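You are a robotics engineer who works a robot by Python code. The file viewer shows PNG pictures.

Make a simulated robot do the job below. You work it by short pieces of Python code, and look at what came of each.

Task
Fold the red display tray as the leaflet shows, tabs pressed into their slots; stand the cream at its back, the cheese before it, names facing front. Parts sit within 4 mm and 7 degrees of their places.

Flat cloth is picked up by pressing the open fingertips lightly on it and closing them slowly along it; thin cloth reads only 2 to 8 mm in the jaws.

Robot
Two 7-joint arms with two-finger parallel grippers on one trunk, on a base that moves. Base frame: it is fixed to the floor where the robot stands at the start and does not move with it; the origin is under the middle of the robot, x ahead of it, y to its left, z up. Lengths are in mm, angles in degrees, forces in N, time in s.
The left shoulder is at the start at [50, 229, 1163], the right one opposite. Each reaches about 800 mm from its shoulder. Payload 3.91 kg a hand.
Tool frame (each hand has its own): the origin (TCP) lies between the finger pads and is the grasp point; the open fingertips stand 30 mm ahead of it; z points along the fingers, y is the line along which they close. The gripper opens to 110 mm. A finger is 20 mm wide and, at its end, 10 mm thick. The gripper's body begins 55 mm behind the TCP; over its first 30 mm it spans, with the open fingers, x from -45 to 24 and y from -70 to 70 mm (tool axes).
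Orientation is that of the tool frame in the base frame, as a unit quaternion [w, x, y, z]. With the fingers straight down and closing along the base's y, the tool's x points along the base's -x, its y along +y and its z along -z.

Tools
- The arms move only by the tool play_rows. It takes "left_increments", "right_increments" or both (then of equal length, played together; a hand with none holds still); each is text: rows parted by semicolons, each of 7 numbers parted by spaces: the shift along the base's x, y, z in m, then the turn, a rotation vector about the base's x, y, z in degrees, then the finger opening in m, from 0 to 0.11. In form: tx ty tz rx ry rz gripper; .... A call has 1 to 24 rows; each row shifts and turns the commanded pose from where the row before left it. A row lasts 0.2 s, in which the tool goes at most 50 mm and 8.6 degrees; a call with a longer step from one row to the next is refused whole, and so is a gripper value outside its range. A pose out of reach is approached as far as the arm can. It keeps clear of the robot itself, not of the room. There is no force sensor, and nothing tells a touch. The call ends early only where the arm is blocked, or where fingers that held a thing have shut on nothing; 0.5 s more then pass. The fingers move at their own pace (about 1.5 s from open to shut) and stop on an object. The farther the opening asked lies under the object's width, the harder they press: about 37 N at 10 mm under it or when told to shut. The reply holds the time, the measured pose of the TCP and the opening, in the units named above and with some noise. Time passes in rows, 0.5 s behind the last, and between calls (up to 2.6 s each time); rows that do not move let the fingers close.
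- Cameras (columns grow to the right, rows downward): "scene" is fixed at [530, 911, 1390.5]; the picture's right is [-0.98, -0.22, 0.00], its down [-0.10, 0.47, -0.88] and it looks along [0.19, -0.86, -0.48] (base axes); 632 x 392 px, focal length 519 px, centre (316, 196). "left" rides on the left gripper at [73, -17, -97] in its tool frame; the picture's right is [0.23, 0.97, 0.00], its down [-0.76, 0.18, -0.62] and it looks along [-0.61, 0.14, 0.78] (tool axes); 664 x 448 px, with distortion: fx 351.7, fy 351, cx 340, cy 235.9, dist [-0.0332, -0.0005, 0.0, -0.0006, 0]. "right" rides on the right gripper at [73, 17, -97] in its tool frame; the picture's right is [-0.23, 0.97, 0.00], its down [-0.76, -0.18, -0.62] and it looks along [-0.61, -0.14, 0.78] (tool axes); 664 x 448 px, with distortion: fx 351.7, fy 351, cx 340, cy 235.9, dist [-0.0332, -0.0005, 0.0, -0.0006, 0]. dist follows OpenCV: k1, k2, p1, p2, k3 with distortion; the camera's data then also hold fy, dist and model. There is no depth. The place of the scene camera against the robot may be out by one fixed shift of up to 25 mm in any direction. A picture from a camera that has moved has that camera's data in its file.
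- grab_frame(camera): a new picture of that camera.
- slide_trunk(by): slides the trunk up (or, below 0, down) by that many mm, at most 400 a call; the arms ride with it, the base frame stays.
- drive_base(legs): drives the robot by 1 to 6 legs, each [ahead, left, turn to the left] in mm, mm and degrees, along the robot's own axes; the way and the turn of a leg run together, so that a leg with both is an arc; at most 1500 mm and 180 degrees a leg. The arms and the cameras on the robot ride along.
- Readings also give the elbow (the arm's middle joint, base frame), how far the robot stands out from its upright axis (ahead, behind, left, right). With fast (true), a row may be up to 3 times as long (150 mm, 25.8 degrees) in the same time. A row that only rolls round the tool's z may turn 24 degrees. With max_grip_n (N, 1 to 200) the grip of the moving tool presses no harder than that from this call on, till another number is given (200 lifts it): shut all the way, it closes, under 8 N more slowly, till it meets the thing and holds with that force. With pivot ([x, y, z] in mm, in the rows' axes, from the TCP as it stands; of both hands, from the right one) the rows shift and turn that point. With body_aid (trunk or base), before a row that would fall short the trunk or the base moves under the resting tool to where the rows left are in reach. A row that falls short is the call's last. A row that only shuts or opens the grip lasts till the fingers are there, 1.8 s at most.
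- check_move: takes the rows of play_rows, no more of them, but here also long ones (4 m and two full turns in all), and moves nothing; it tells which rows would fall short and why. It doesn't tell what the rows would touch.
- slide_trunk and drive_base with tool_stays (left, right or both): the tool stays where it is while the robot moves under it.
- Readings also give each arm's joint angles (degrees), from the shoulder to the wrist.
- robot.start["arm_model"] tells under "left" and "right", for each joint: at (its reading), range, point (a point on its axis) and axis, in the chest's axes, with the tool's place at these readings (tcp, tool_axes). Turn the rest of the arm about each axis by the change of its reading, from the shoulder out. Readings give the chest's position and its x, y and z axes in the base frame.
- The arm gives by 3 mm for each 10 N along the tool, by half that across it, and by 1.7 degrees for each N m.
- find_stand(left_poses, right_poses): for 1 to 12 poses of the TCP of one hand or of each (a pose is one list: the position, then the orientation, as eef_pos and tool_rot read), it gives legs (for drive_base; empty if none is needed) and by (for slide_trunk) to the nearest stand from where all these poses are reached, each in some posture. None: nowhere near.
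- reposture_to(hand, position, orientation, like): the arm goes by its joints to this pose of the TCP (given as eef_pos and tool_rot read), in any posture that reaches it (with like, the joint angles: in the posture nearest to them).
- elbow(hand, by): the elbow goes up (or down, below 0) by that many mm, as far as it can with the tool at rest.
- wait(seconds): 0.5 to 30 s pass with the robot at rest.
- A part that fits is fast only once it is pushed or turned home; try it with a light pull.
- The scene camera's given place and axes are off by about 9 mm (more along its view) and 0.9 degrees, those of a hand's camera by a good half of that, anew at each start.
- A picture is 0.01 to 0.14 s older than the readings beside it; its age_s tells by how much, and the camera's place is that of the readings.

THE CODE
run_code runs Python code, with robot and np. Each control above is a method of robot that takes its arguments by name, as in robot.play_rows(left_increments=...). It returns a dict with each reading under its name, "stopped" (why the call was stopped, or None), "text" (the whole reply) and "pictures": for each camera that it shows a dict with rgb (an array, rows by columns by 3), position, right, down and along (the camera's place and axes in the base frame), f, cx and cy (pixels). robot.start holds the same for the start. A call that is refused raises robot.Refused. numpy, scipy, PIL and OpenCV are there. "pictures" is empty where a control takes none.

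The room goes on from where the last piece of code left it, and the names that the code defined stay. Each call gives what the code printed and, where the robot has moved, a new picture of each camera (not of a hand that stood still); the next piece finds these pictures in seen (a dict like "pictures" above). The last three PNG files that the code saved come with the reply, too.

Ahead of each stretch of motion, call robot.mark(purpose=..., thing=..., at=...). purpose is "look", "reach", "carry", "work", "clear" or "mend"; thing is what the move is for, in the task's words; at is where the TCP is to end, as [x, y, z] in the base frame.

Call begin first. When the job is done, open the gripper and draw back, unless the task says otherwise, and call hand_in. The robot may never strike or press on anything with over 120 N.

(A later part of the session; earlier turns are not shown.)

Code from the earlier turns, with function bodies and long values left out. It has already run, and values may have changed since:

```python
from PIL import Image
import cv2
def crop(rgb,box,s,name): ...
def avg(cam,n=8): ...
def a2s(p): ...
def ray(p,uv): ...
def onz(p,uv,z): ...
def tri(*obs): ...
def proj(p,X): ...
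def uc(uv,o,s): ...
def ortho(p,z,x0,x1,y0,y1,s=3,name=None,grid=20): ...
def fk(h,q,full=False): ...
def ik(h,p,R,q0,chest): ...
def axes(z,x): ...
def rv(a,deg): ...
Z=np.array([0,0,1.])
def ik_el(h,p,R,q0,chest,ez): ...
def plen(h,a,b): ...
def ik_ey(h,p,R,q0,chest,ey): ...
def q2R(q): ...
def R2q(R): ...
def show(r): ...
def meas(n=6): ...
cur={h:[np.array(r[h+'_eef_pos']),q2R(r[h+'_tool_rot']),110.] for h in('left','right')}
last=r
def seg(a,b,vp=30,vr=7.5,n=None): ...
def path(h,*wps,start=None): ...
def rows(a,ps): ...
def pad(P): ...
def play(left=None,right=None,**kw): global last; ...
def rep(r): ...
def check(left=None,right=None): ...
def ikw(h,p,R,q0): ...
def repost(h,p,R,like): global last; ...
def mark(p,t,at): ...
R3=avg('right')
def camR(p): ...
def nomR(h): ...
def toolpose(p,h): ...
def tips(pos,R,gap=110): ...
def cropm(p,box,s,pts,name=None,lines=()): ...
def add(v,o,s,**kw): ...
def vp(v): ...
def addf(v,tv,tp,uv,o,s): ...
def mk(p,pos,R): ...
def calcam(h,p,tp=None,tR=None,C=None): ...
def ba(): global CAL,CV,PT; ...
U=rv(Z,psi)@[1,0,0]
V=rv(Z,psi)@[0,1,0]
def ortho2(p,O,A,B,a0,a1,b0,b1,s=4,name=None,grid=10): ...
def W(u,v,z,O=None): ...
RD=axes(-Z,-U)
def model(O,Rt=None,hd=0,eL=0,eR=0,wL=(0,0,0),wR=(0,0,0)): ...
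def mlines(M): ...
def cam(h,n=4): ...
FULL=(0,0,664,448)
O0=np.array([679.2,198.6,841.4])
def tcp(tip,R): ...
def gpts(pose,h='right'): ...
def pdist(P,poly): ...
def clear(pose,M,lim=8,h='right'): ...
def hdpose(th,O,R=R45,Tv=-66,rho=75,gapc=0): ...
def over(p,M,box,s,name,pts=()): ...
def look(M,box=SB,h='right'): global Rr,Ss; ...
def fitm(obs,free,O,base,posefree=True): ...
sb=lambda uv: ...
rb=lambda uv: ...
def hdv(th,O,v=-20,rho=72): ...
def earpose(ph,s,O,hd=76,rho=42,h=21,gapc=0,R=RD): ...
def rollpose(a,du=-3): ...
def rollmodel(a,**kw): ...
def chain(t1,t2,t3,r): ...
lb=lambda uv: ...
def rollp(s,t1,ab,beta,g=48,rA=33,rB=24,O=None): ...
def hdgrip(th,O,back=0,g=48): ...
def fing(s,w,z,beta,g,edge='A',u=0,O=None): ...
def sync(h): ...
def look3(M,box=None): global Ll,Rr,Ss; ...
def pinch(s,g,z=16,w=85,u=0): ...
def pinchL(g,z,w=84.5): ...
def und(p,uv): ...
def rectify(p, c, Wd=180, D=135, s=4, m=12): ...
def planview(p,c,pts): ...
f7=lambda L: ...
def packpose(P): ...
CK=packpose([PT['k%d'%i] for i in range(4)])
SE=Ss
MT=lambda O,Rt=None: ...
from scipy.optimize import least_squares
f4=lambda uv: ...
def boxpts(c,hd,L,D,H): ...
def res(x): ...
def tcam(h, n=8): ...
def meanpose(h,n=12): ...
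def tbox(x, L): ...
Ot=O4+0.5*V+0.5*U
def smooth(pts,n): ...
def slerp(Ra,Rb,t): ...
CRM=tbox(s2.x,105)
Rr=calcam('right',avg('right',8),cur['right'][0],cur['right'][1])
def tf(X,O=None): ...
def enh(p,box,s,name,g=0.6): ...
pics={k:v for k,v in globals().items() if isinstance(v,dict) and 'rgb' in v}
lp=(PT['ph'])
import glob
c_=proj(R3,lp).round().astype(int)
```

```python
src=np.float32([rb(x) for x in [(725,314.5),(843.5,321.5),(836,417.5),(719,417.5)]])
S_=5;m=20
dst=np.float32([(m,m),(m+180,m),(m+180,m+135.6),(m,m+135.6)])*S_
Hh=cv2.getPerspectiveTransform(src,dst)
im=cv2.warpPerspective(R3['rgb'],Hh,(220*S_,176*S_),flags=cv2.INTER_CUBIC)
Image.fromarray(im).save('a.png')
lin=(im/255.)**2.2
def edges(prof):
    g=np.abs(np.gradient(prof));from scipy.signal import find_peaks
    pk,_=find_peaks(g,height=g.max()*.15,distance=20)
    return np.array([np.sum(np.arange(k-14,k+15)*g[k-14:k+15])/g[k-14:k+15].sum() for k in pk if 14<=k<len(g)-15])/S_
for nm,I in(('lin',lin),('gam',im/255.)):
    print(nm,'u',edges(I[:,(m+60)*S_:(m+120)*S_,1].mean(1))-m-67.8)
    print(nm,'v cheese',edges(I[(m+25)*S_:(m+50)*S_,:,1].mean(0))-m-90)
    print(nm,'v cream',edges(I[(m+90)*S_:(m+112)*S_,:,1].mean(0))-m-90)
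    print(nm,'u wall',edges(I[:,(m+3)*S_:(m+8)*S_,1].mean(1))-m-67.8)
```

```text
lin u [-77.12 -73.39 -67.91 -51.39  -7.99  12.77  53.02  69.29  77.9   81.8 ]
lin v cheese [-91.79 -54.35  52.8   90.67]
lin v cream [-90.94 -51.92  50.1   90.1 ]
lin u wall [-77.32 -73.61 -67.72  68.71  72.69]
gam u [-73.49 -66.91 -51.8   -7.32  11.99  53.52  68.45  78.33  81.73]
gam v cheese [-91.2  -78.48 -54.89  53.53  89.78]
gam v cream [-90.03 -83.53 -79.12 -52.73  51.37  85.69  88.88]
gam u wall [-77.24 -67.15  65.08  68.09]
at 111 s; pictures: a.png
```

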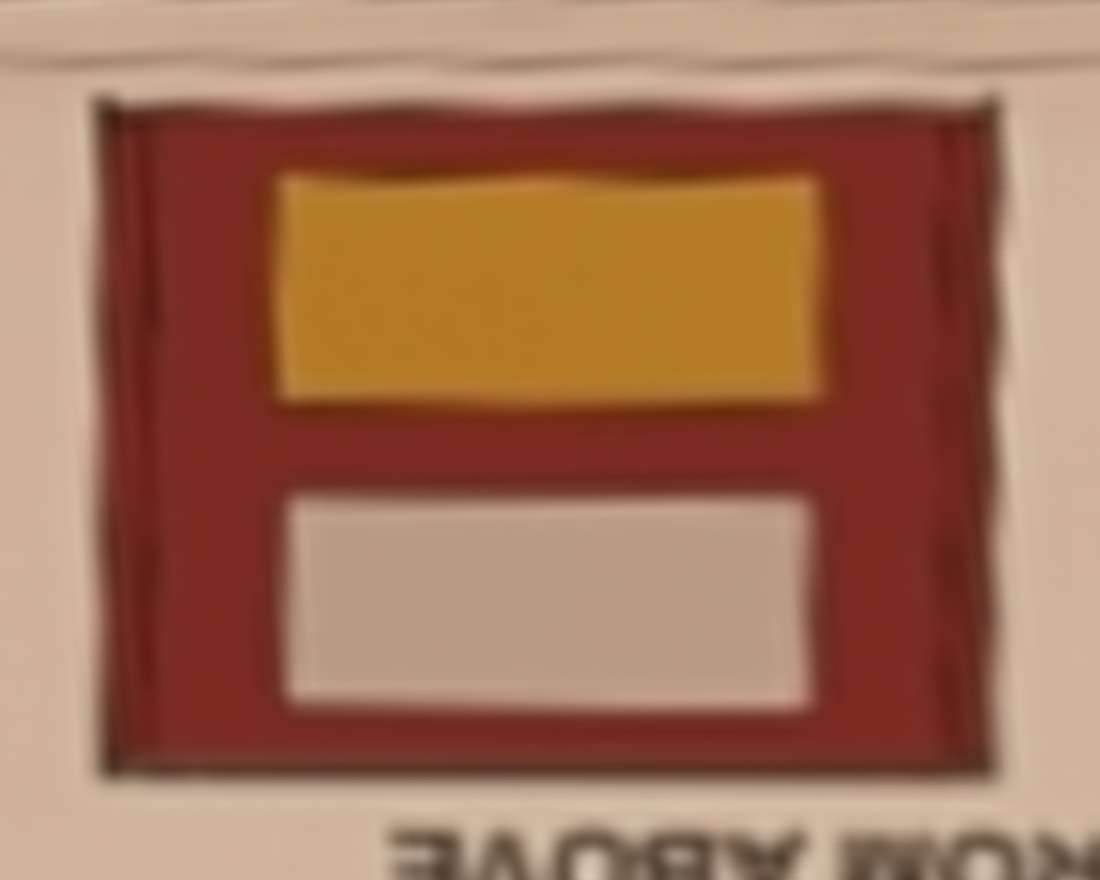

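```python
fin=W(29.1,1.3,0,Ot);fin[2]=907.2
mark('carry','cream',fin)
pr=path('right',(fin+Z*5,None,0,dict(n=2)),(fin,None,0,dict(n=2)))
r=play(right=pr)
Rr=calcam('right',avg('right',8),cur['right'][0],cur['right'][1]);Ss=cam('scene',8)
over(Rr,MT(Ot-3.3*U+1.4*V),FULL,2,'a.png',list(cur['right'][0]+CRM@RD.T));cropm(Ss,(250,170,410,320),8,list(cur['right'][0]+CRM@RD.T),'b.png');enh(Rr,(60,0,620,170),3,'c.png')
```

```text
left [ 470.4  399.9 1009.7] err [ 0.4 -0.1 -0.3] [ 0.    0.   -0.24] gap 109.7 q [129.8, 36.4, -126.8, 124.1, -68.1, 65.3, 45.0] el [307.6, 623.2, 1316.5]
right [703.3 197.  909.2] err [ 1.75 -0.29  2.  ] [ 0.08 -0.35 -0.12] gap 104.9 q [79.4, 24.8, -85.0, 78.5, -99.8, 88.5, -99.2] el [572.6, -76.4, 1108.0]
t 112.5 chest [161.1, 171.9, 1160.2]
at 112 s; pictures: scene, right, a.png, b.png, c.png
```

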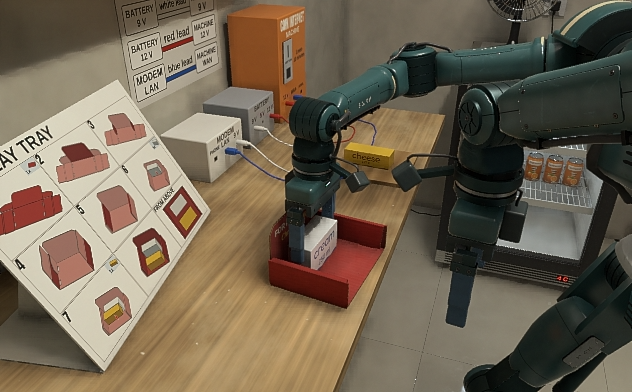

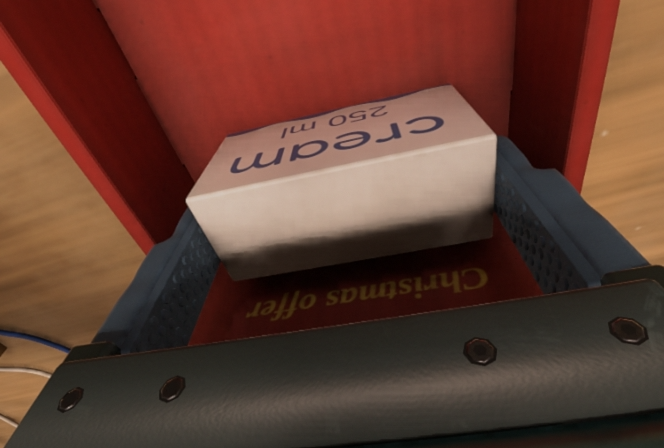

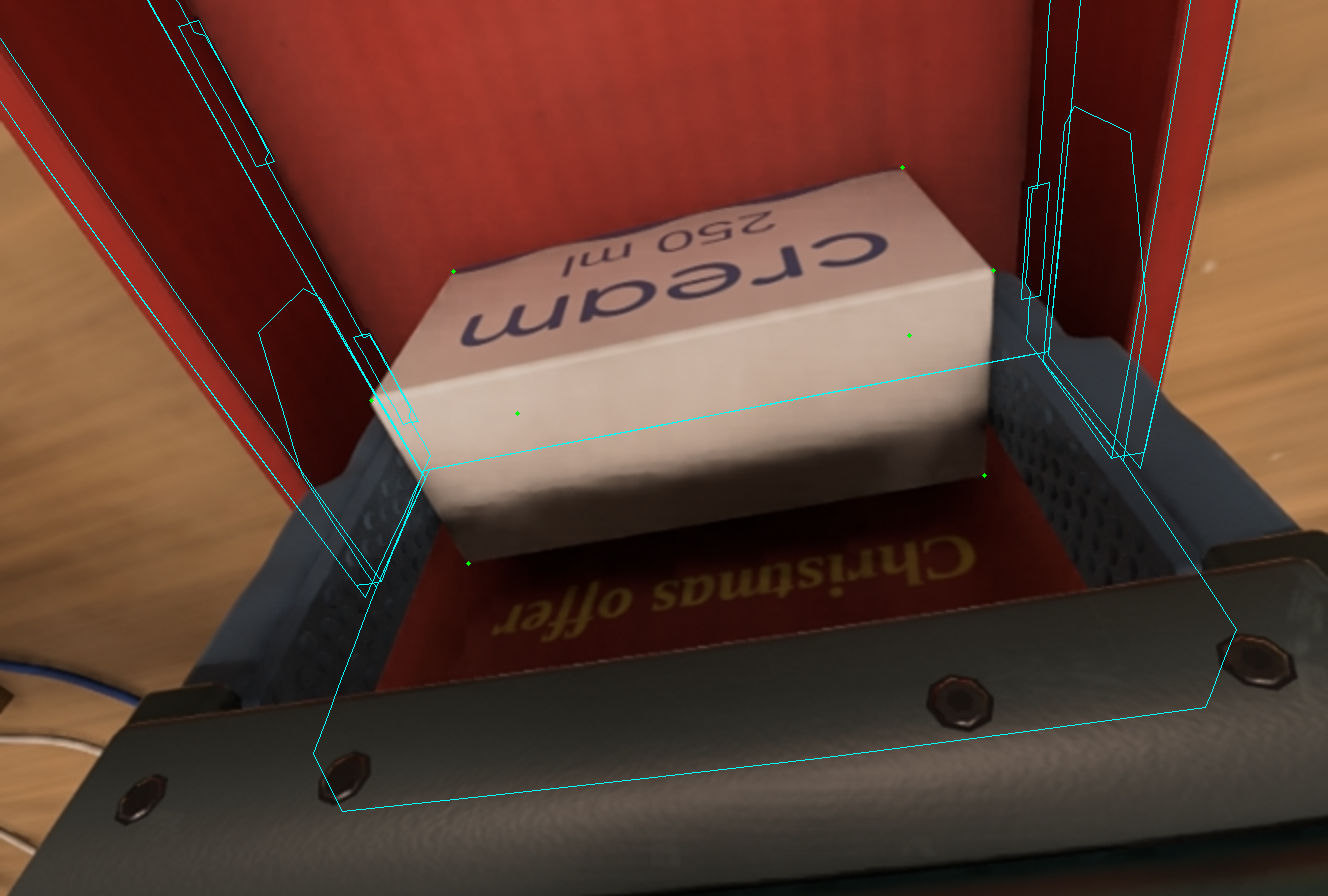

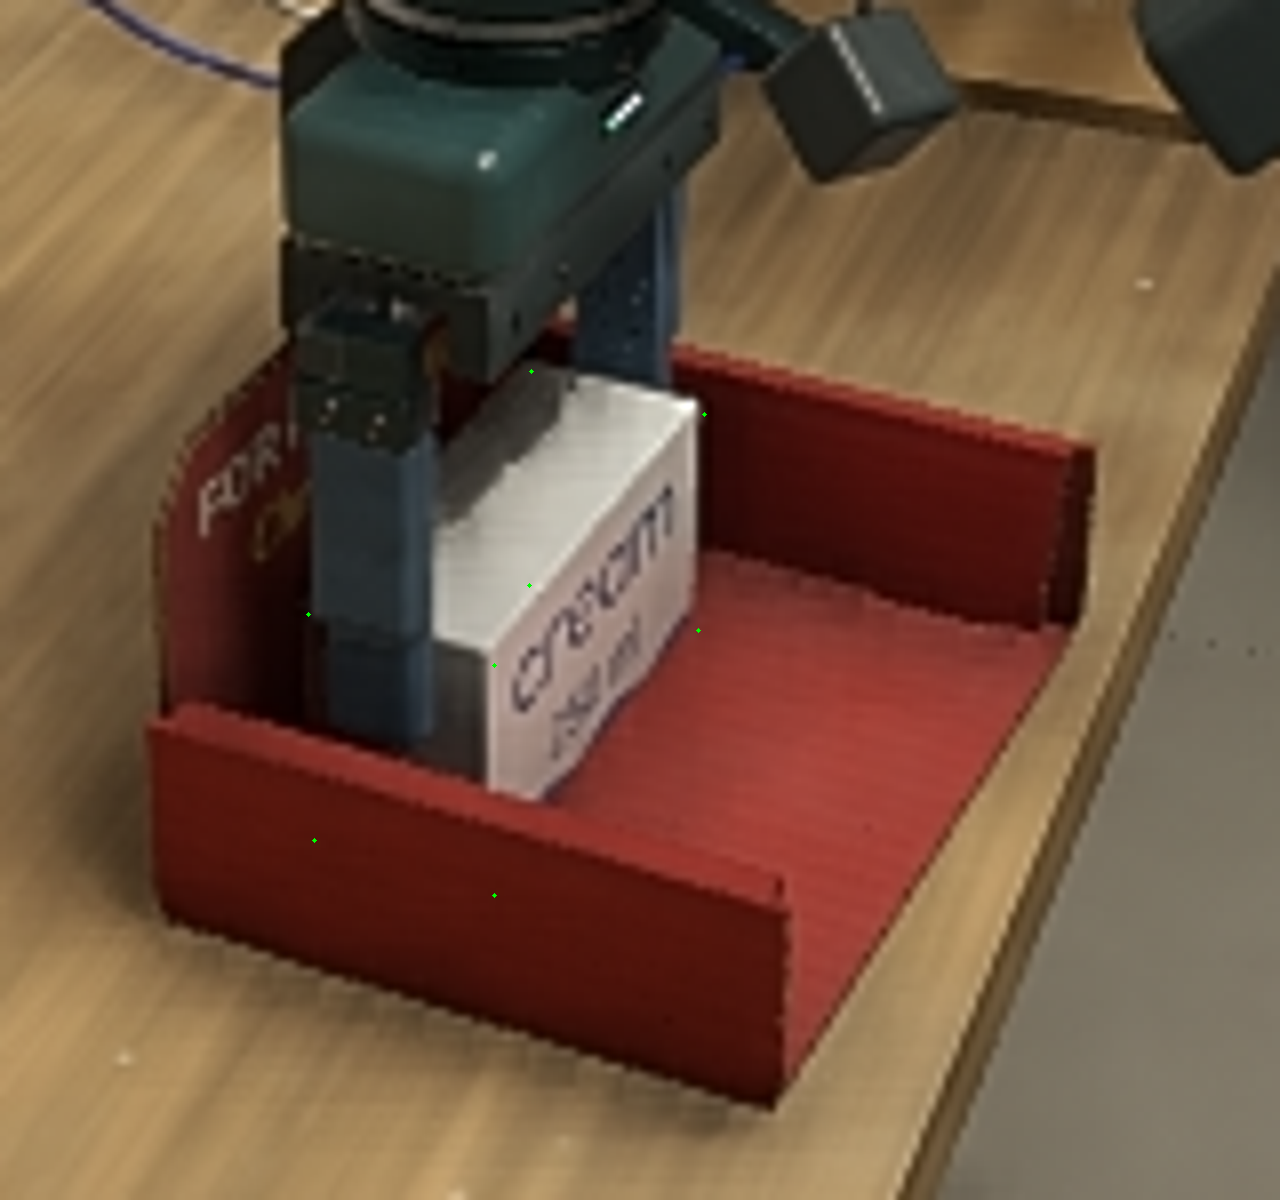

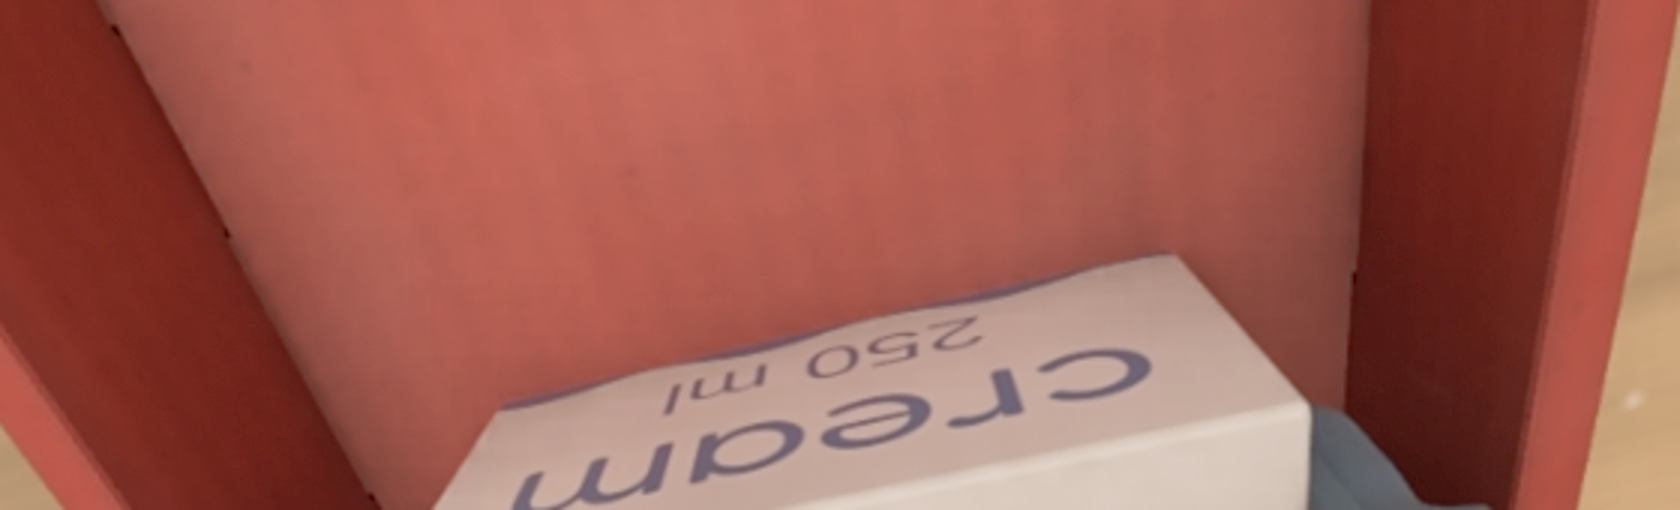

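```python
f3=lambda uv:uc(uv,(60,0),3)
zf=cur['right'][0][2]-65.5
Q={k:tf(onz(Rr,f3(uv),zf)) for k,uv in dict(sRF0=(117,25),sRF1=(231,235),sRB0=(374,494),sLB0=(1353,272),cR=(499,406),cL=(1174,253)).items()}
for k in Q: print(k,Q[k])
uc0=np.mean([Q['sRF0'][0]+48.7,Q['sRF1'][0]+21.3,Q['sRB0'][0]-21.3])/2+(Q['sLB0'][0]-21.3)/2;vc0=(Q['sRB0'][1]+Q['sLB0'][1])/2
print('cream centre',(Q['cR'][0]+Q['cL'][0])/2+20.8-uc0,(Q['cR'][1]+Q['cL'][1])/2-vc0)
ck=CK[0]+np.array([1.3,0.3,0]);ak=np.array([np.cos(np.radians(-10.4)),np.sin(np.radians(-10.4)),0])
Rk=axes(-Z,ak)
print(Rk, last['right_joint angles'],[j['range'] for j in robot.start['arm_model']['right']['joints']] if 'joints' in robot.start['arm_model']['right'] else robot.start['arm_model']['right'])
```

```text
sRF0 [-52.55 -78.46   0.3 ]
sRF1 [-25.3  -78.43   0.3 ]
sRB0 [ 17.5  -78.31   0.3 ]
sLB0 [16.96 79.89  0.3 ]
cR [  8.05 -51.24   0.3 ]
cL [ 8.52 54.06  0.3 ]
cream centre 33.19853130101153 0.615719987345372
[[ 0.98 -0.18 -0.  ]
 [-0.18 -0.98 -0.  ]
 [ 0.    0.   -1.  ]] [79.4, 24.8, -85.0, 78.5, -99.8, 88.5, -99.2] {'at': [50.53, 117.48, -29.09, 128.04, -61.26, 97.75, -158.13], 'range': [[-66.0, 170.0], [-23.0, 147.0], [-147.0, 147.0], [2.0, 144.0], [-164.0, 164.0], [-115.0, 115.0], [-172.0, 172.0]], 'point': [[50.0, -164.6, 0.0], [50.0, -229.0, 0.0], [16.9, -311.5, 27.3], [-42.7, -508.5, 99.0], [50.9, -489.7, 121.4], [238.4, -414.3, 148.9], [238.5, -414.3, 93.9]], 'axis': [[0.0, -1.0, 0.0], [-0.6357, 0.0, -0.7719], [-0.3562, -0.8871, 0.2934], [-0.2894, 0.4033, 0.8681], [0.9193, 0.37, 0.1345], [-0.3732, 0.9278, -0.0016], [0.0003, -0.0016, -1.0]], 'slides': [False, False, False, False, False, False, False], 'tcp': [238.5, -414.6, -41.1], 'tool_axes': [[-1.0, -0.0007, -0.0003], [-0.0007, 1.0, -0.0016], [0.0003, -0.0016,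 -1.0]]}
at 112 s; pictures: none, as the robot has not moved
```

```python
pa=cur['right'][0].copy()
upc=pa+Z*85-U*4
prek=ck+Z*52
ovk=prek.copy();ovk[2]=upc[2]-5
N=23
st=pa+Z*36
PP=smooth([st,upc,upc+(ovk-upc)*.2,upc+(ovk-upc)*.8,ovk,prek],N)
tt=np.clip((np.arange(1,N+1)-1.3)/21.4,0,1)
yaw=np.degrees(np.arctan2(Rk[1,0],Rk[0,0])-np.arctan2(RD[1,0],RD[0,0]));print(yaw)
pr1=path('right',(None,None,110,dict(n=1)),(pa+Z*12,None,110,dict(n=1)),(st,None,110,dict(n=1)))
pr2=[[p,rv(Z,yaw*t)@RD,110 if i<4 else 72] for i,(p,t) in enumerate(zip(PP,tt))]
for q in pr2[:8]:
    tips=np.array([q[0]+q[1]@np.array([x,y,30]) for x in(-10,10) for y in(-66,66)])
    print(tf(q[0]),'tip z',tips[0,2].round(),'umax',max(tf(t)[0] for t in tips).round())
check(right=pr1[1:]+pr2)
```

```text
-177.78134452584416
[ 28.21   1.3  112.67] tip z 924.0 umax 38.0
[ 27.1    1.3  126.29] tip z 938.0 umax 44.0
[ 26.62  -4.14 140.94] tip z 952.0 umax 52.0
[ 28.12 -20.32 148.79] tip z 960.0 umax 63.0
[ 30.66 -40.39 150.28] tip z 962.0 umax 73.0
[ 33.57 -62.24 150.01] tip z 961.0 umax 83.0
[ 36.67 -85.51 149.72] tip z 961.0 umax 92.0
[  39.93 -109.96  149.42] tip z 961.0 umax 100.0
every row is in reach
at 112 s; pictures: scene
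```

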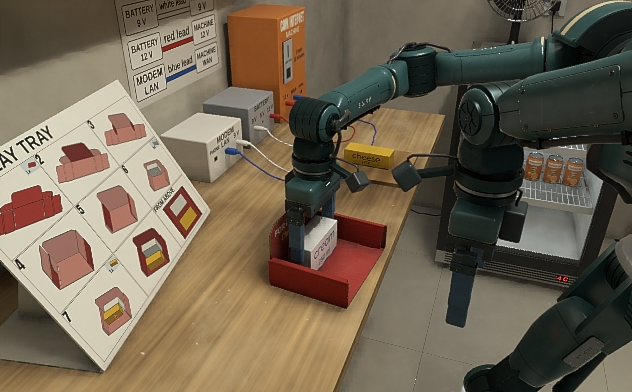

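```python
mark('clear','cream',st)
r=play(right=pr1)
mark('reach','cheese',ck+Z*11)
r=play(right=pr2)
Rr=calcam('right',avg('right',8),cur['right'][0],cur['right'][1]);Ss=cam('scene',8)
BK=boxpts(ck,-10.4,CK[2],CK[3],34.5)
cropm(Rr,FULL,2,list(BK),'a.png');cropm(Ss,(250,170,410,320),8,[],'b.png');cropm(Ss,(320,100,440,200),10,list(BK),'c.png');SC=Ss
```

```text
left [ 470.2  399.8 1009.6] err [ 0.2 -0.2 -0.4] [ 0.    0.   -0.24] gap 109.7 q [129.8, 36.4, -126.8, 124.1, -68.1, 65.2, 45.0] el [307.6, 623.2, 1316.5]
right [702.5 196.1 944.7] err [ 0.95 -1.19  1.5 ] [-0.01 -0.11 -0.12] gap 110.3 q [82.5, 25.2, -83.3, 79.6, -97.4, 92.1, -98.6] el [571.9, -76.6, 1128.1]
t 113.8 chest [160.9, 171.9, 1160.2]
left [ 470.2  399.8 1009.8] err [ 0.2 -0.2 -0.2] [ 0.    0.   -0.24] gap 109.7 q [129.8, 36.4, -126.8, 124.1, -68.1, 65.3, 45.0] el [307.6, 623.2, 1316.5]
right [ 664.5 -208.3  936.7] err [ 2.45 -1.77  0.26] [ 0.12  0.1  -0.15] gap 72.0 q [70.9, 85.3, -75.6, 97.3, -92.0, 85.6, 37.1] el [387.3, -324.0, 1149.9]
t 118.8 chest [160.9, 171.9, 1160.2]
at 119 s; pictures: scene, right, a.png, b.png, c.png
```

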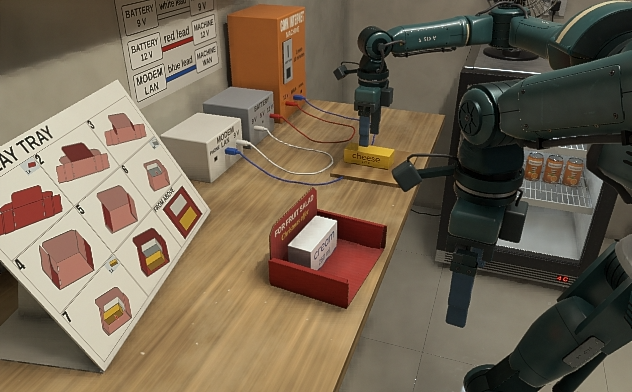

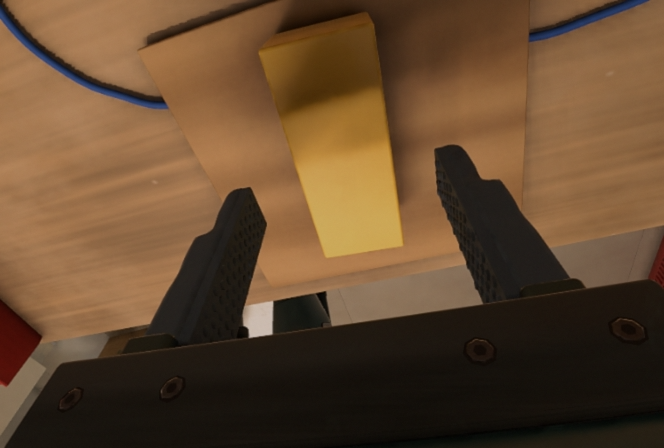

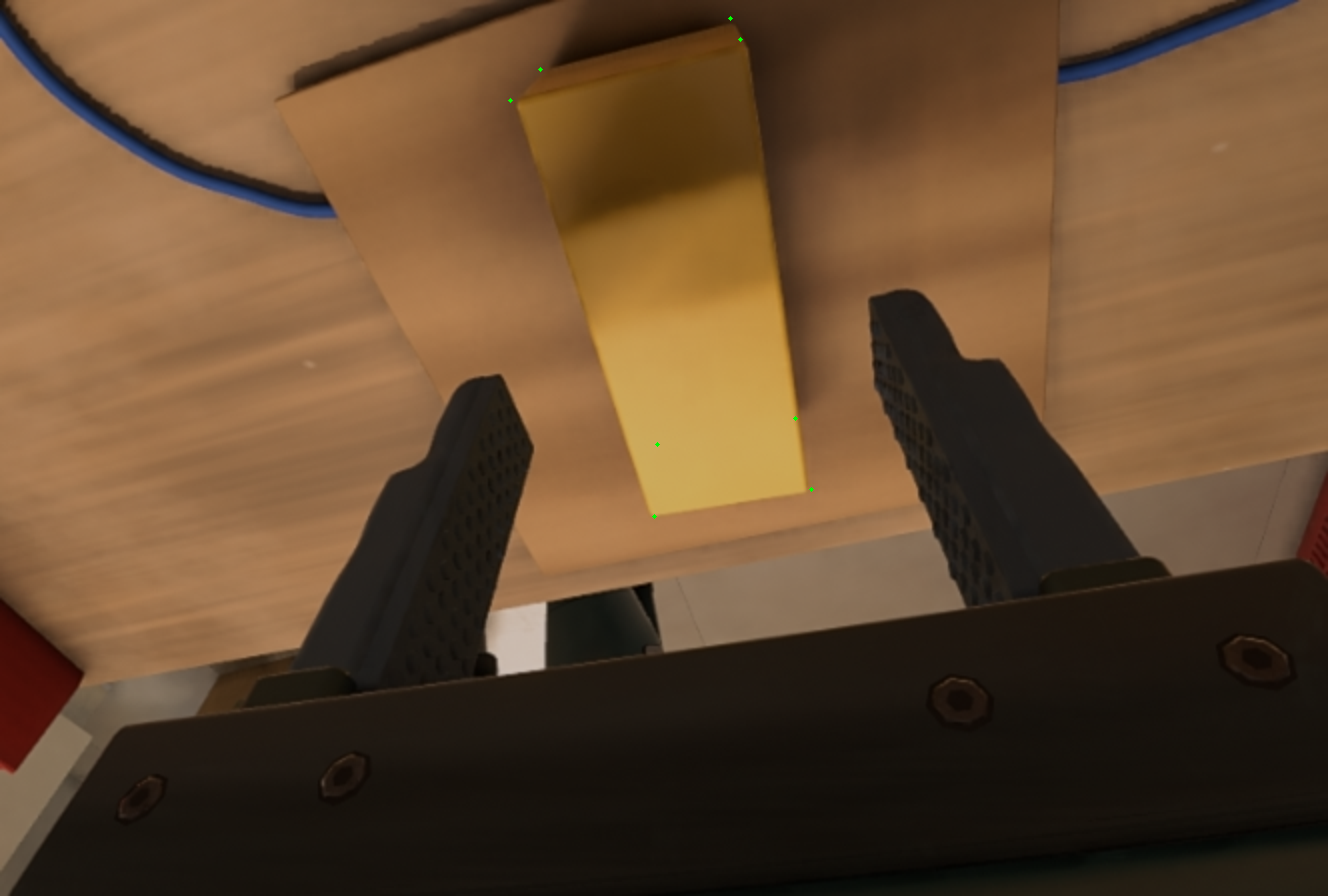

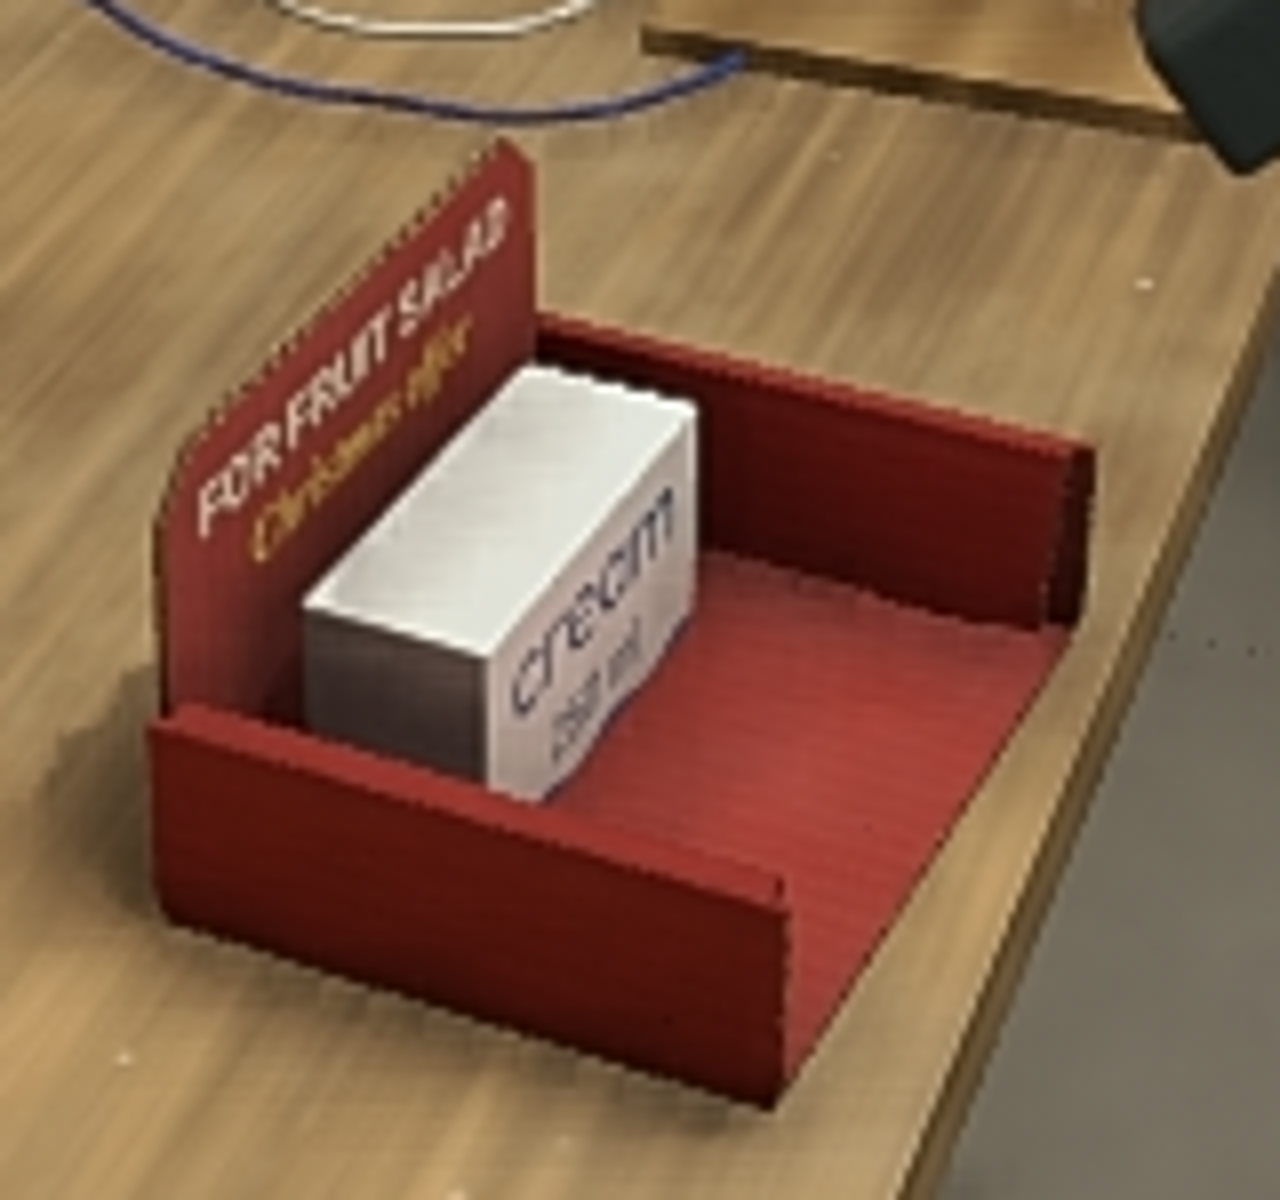

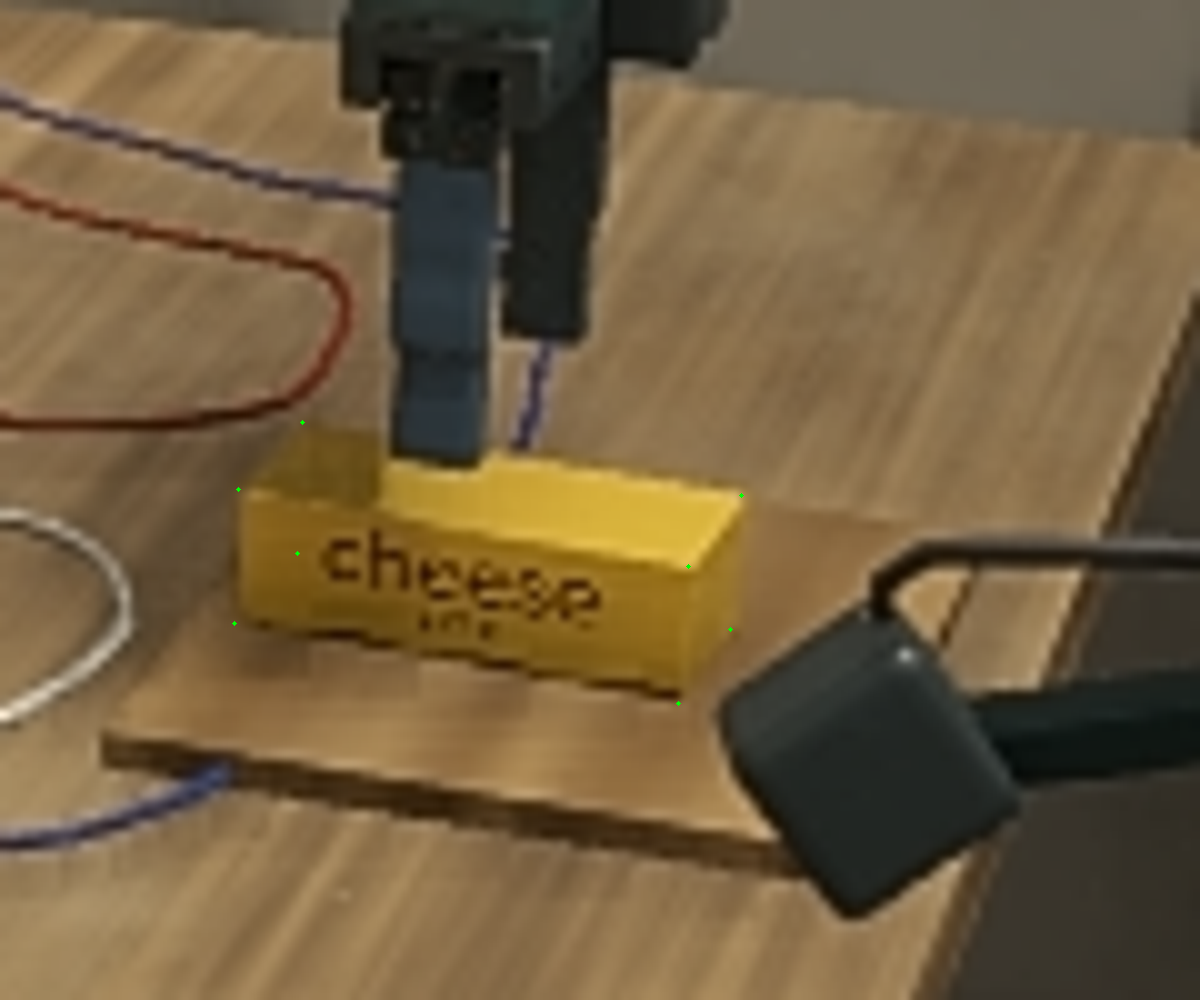

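```python
P=[onz(Rr,rb(x),884.4) for x in [(806,492),(651,516),(517,102),(748,47)]]
pk=packpose(P);print(pk,pk[0]-ck)
ak2=np.array([np.cos(np.radians(pk[1])),np.sin(np.radians(pk[1])),0]);Rk2=axes(-Z,ak2)
assert np.linalg.norm(pk[0]-ck)<4 and abs(pk[1]+10.4)<4
gk=pk[0]+Z*10
mark('reach','cheese',gk)
pr=path('right',(gk+Z*22,Rk2,64,dict(n=1)),(gk+Z*6,None,64,dict(n=1)),(gk,None,64,dict(n=1)),(None,None,64,dict(n=1)),(None,None,0,dict(n=1)))
r=play(right=pr,max_grip_n=16)
T=tcam('right');Ss=cam('scene',8)
cropm(T,FULL,2,[],'a.png');cropm(Ss,(320,100,440,200),10,list(BK),'b.png');
```

```text
(array([ 661.37, -206.42,  884.4 ]), np.float64(-11.563929936664227), np.float64(107.91972046279585), np.float64(43.78837562724724)) [-0.68  0.12 -0.04]
left [ 470.2  399.9 1009.7] err [ 0.2 -0.1 -0.3] [ 0.    0.   -0.24] gap 109.7 q [129.8, 36.4, -126.8, 124.1, -68.1, 65.3, 45.0] el [307.6, 623.2, 1316.5]
right [ 661.4 -206.6  896.6] err [ 0.03 -0.18  2.2 ] [ 0.01  0.11 -0.03] gap 44.7 q [66.5, 84.3, -78.0, 96.2, -93.4, 79.0, 38.3] el [386.7, -321.3, 1146.9]
t 121.0 chest [160.9, 171.9, 1160.2]
at 121 s; pictures: scene, right, a.png, b.png
```

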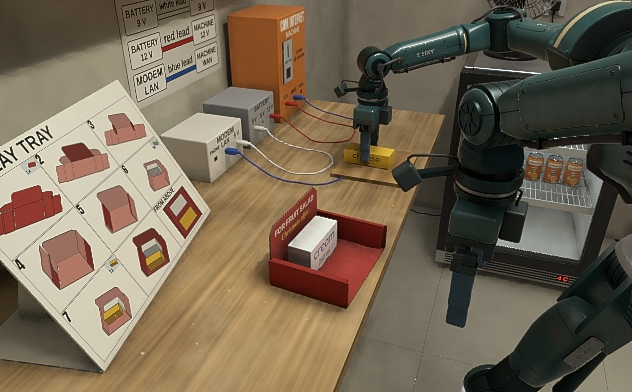

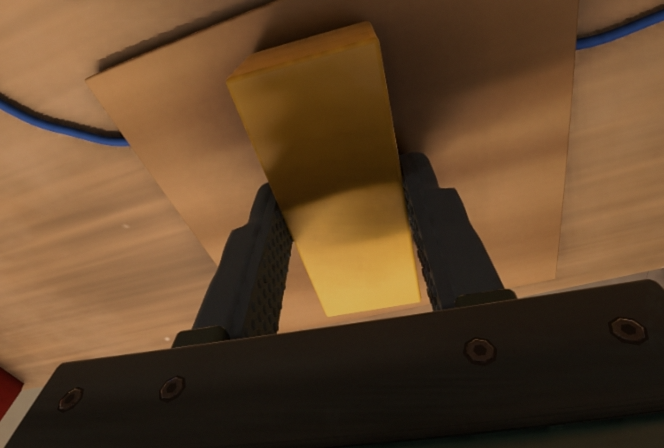

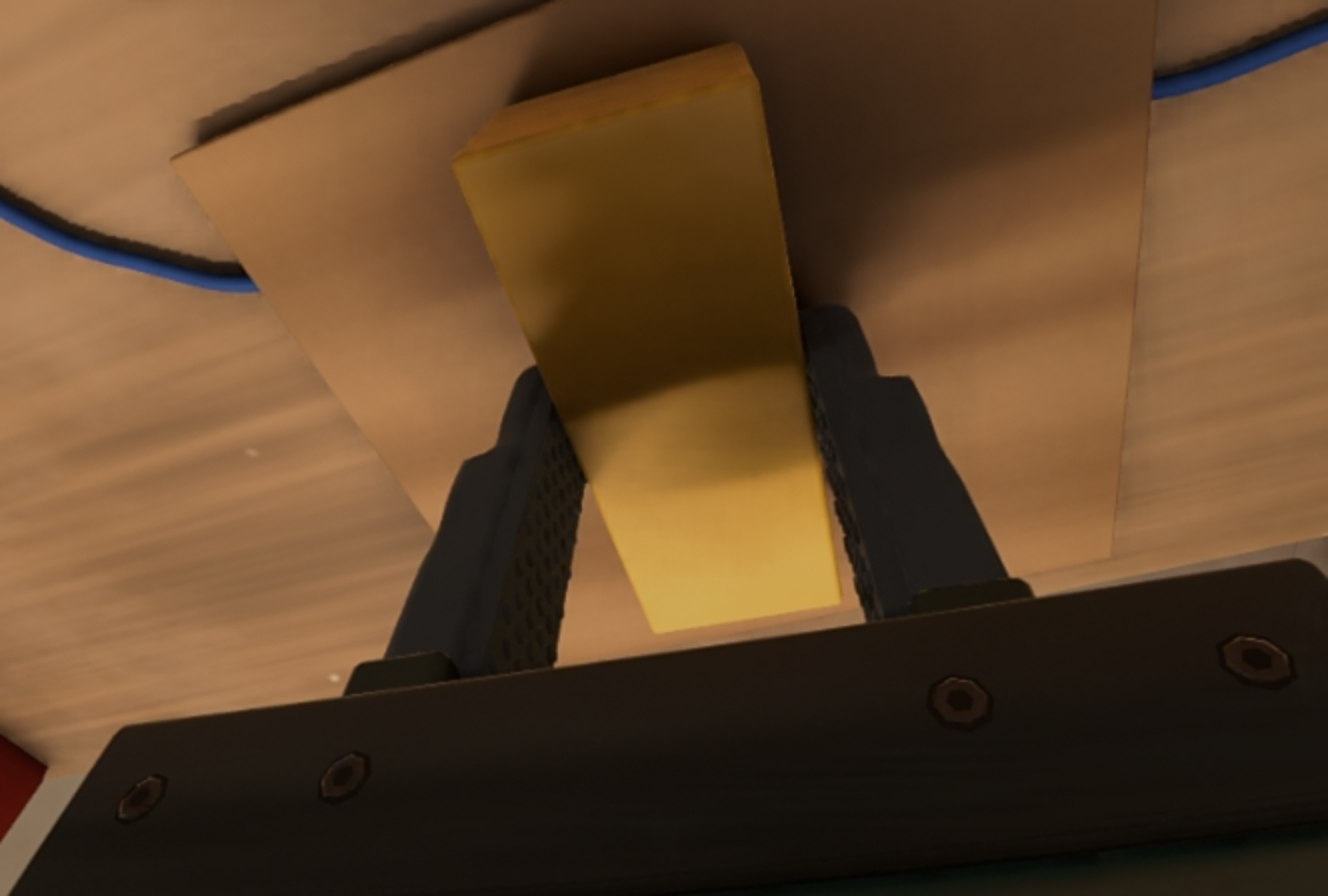

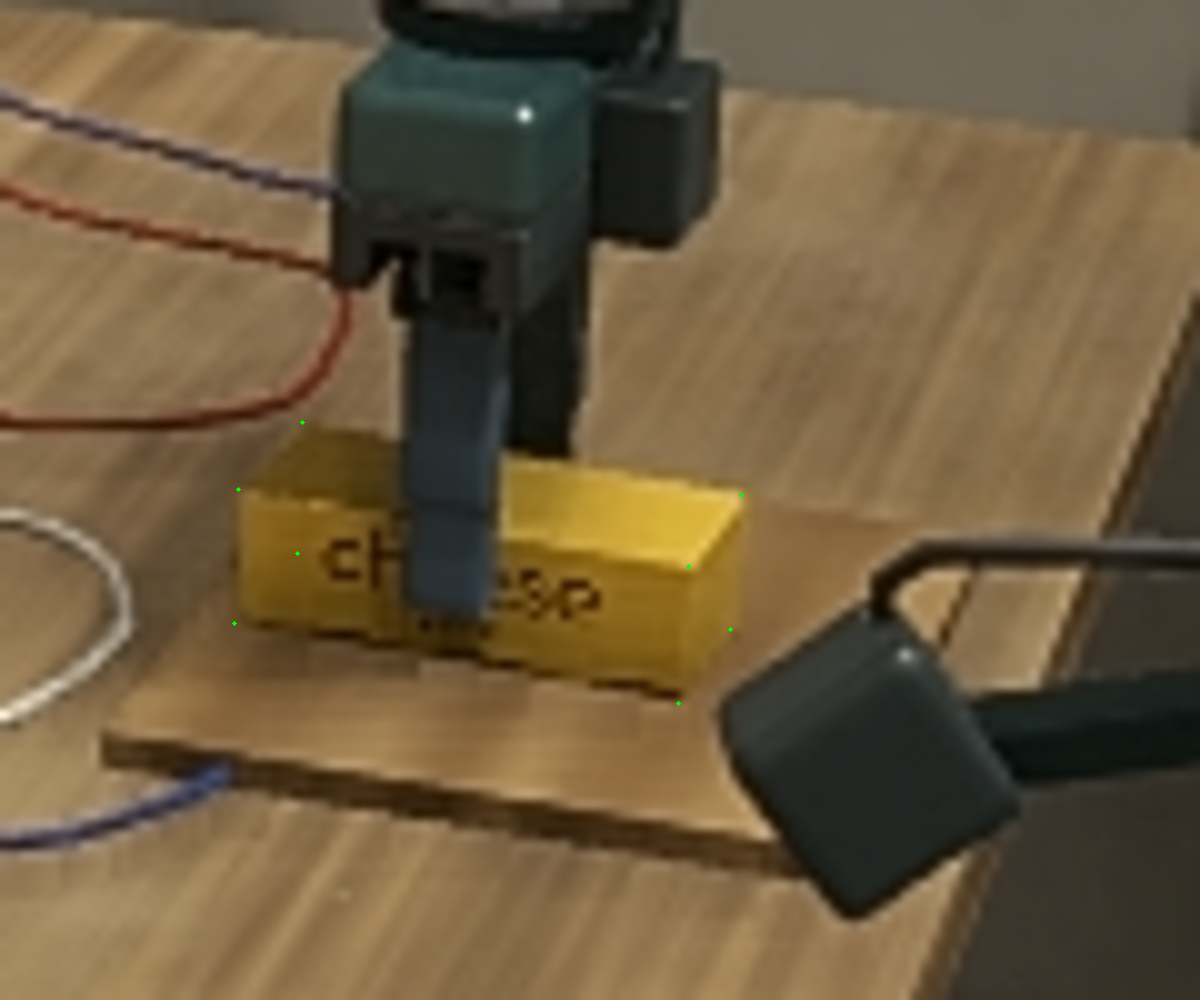

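```python
T0k=T
ob3=[rb(x) for x in [(655,634),(452,163),(758,78),(842,603),(508,106),(739,42)]]
def kbox(x,Wd): return tbox(x,Wd)
for Wd in (44,44.8):
    s3=least_squares(lambda x:(proj(T,tbox(x,Wd)[[0,1,2,3,5,6]])-np.array(ob3)).ravel(),[0,0,12,0,109,33]);print(Wd,s3.x,s3.fun)
CHS=tbox(s3.x,44.8)
Rp=axes(-Z,V)
Oc=Ot-2.0*U+0.8*V   # tray centre by the readings
pg=cur['right'][0].copy()
fin=W(-30,0,0,Oc);fin[2]=pg[2]-7
hov=fin+Z*16-U*3
up=pg+Z*72;ov=fin-U*14;ov[2]=up[2]
N=20
PP=smooth([pg,up,up+(ov-up)*.2,up+(ov-up)*.85,ov,hov],N)
tt=np.clip((np.arange(1,N+1)-2)/12,0,1)
pr=[[p,slerp(Rk2,Rp,t),0] for p,t in zip(PP,tt)]
for q,t in zip(pr,tt):
    Bx=q[0]+CHS@q[1].T;uv_=np.array([(Bx-Oc)@U,(Bx-Oc)@V])
    print(q[0],round(t,2),'bottom',round(Bx[:,2].min(),1),'u',uv_[0].min().round(),uv_[0].max().round(),'v',uv_[1].min().round(),uv_[1].max().round())
check(right=pr)
# finger thickness from the picture
for uv in [(878,377),(912,378),(848,308),(940,445),(1008,578),(463,461),(497,447),(520,375)]:
    o,d=ray(T,rb(uv));print(uv,o+d*(10-o[0])/d[0])
```

```text
44 [  0.08   0.49  10.57  -0.93 108.23  38.83] [-0.35 -0.16  0.65  0.02 -0.11  0.49  0.28  0.25 -0.54  0.08 -0.1  -0.83]
44.8 [ -1.25   0.22  12.49  -0.93 110.2   39.54] [-0.35 -0.16  0.65  0.02 -0.11  0.49  0.28  0.25 -0.54  0.08 -0.1  -0.83]
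[ 661.37 -206.42  908.44] 0.0 bottom 856.4 u 23.0 135.0 v -427.0 -378.0
[ 661.37 -206.42  926.41] 0.0 bottom 874.4 u 23.0 135.0 v -427.0 -378.0
[ 661.12 -203.3   947.43] 0.08 bottom 895.4 u 20.0 136.0 v -431.0 -369.0
[ 659.73 -185.7   963.32] 0.17 bottom 911.3 u 14.0 132.0 v -420.0 -346.0
[ 657.61 -158.97  966.4 ] 0.25 bottom 914.4 u 6.0 124.0 v -400.0 -314.0
[ 655.3  -129.72  966.4 ] 0.33 bottom 914.4 u -2.0 115.0 v -378.0 -282.0
[652.84 -98.73 966.4 ] 0.42 bottom 914.4 u -10.0 104.0 v -352.0 -248.0
[650.29 -66.43 966.4 ] 0.5 bottom 914.4 u -16.0 92.0 v -324.0 -214.0
[647.66 -33.26 966.4 ] 0.58 bottom 914.4 u -22.0 79.0 v -295.0 -180.0
[645.     0.34 966.4 ] 0.67 bottom 914.4 u -28.0 65.0 v -264.0 -146.0
[642.34  33.95 966.4 ] 0.75 bottom 914.4 u -32.0 50.0 v -233.0 -114.0
[639.72  67.12 966.4 ] 0.83 bottom 914.4 u -36.0 34.0 v -200.0 -82.0
[637.16  99.42 966.4 ] 0.92 bottom 914.4 u -39.0 18.0 v -168.0 -53.0
[634.71 130.41 966.4 ] 1.0 bottom 914.4 u -43.0 4.0 v -136.0 -25.0
[632.4  159.66 966.4 ] 1.0 bottom 914.4 u -51.0 -5.0 v -108.0 3.0
[630.28 186.72 966.25] 1.0 bottom 914.2 u -59.0 -13.0 v -82.0 29.0
[630.45 207.61 955.34] 1.0 bottom 903.3 u -64.0 -17.0 v -62.0 49.0
[633.52 212.   934.93] 1.0 bottom 882.9 u -62.0 -15.0 v -57.0 54.0
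[636.54 211.33 917.23] 1.0 bottom 865.2 u -58.0 -12.0 v -57.0 54.0
[638.89 210.8  903.4 ] 1.0 bottom 851.4 u -56.0 -9.0 v -57.0 54.0
every row is in reach
(878, 377) [10.   32.88  1.95]
(912, 378) [10.   37.69 -0.14]
(848, 308) [10.   32.78 27.  ]
(940, 445) [ 10.    37.05 -17.57]
(1008, 578) [ 10.    37.45 -42.22]
(463, 461) [ 10.   -37.64   0.7 ]
(497, 447) [ 10.   -31.89   2.98]
(520, 375) [ 10.   -32.33  27.38]
at 121 s; pictures: scene
```

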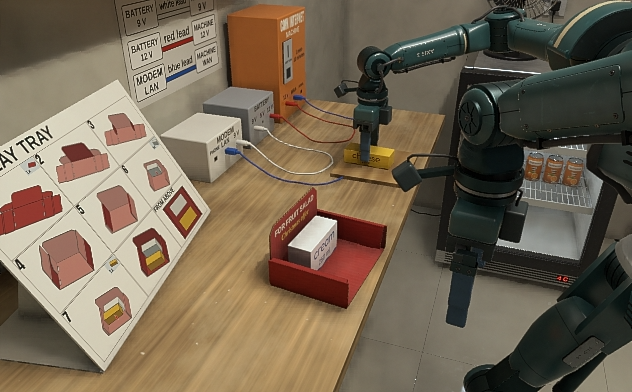

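```python
mark('carry','cheese',fin)
r=play(right=pr)
CHS=tbox(np.r_[s3.x[:5],34],44.8)
Rr=calcam('right',avg('right',8),cur['right'][0],cur['right'][1]);Ss=cam('scene',8)
BC=boxpts(W(33.2,0.6,1.3+56.7,Oc),-12.6+90,105,41.6,56.7)
pts=list(cur['right'][0]+CHS@Rp.T)+list(BC)
over(Rr,MT(Oc),FULL,2,'a.png',pts);cropm(Ss,(250,170,410,320),8,pts,'b.png');enh(Rr,FULL,2,'c.png',.75)
```

```text
left [ 470.3  399.8 1009.7] err [ 0.3 -0.2 -0.3] [ 0.    0.   -0.24] gap 109.7 q [129.7, 36.4, -126.9, 124.1, -68.1, 65.2, 45.0] el [307.6, 623.2, 1316.5]
right [640.5 208.1 902.9] err [ 1.61 -2.7  -0.5 ] [ 0.16 -0.02 -0.04] gap 44.7 q [77.0, 26.5, -84.9, 92.3, -101.6, 89.6, 2.5] el [568.0, -82.4, 1100.1]
t 126.2 chest [161.0, 171.9, 1160.7]
at 126 s; pictures: scene, right, a.png, b.png, c.png
```

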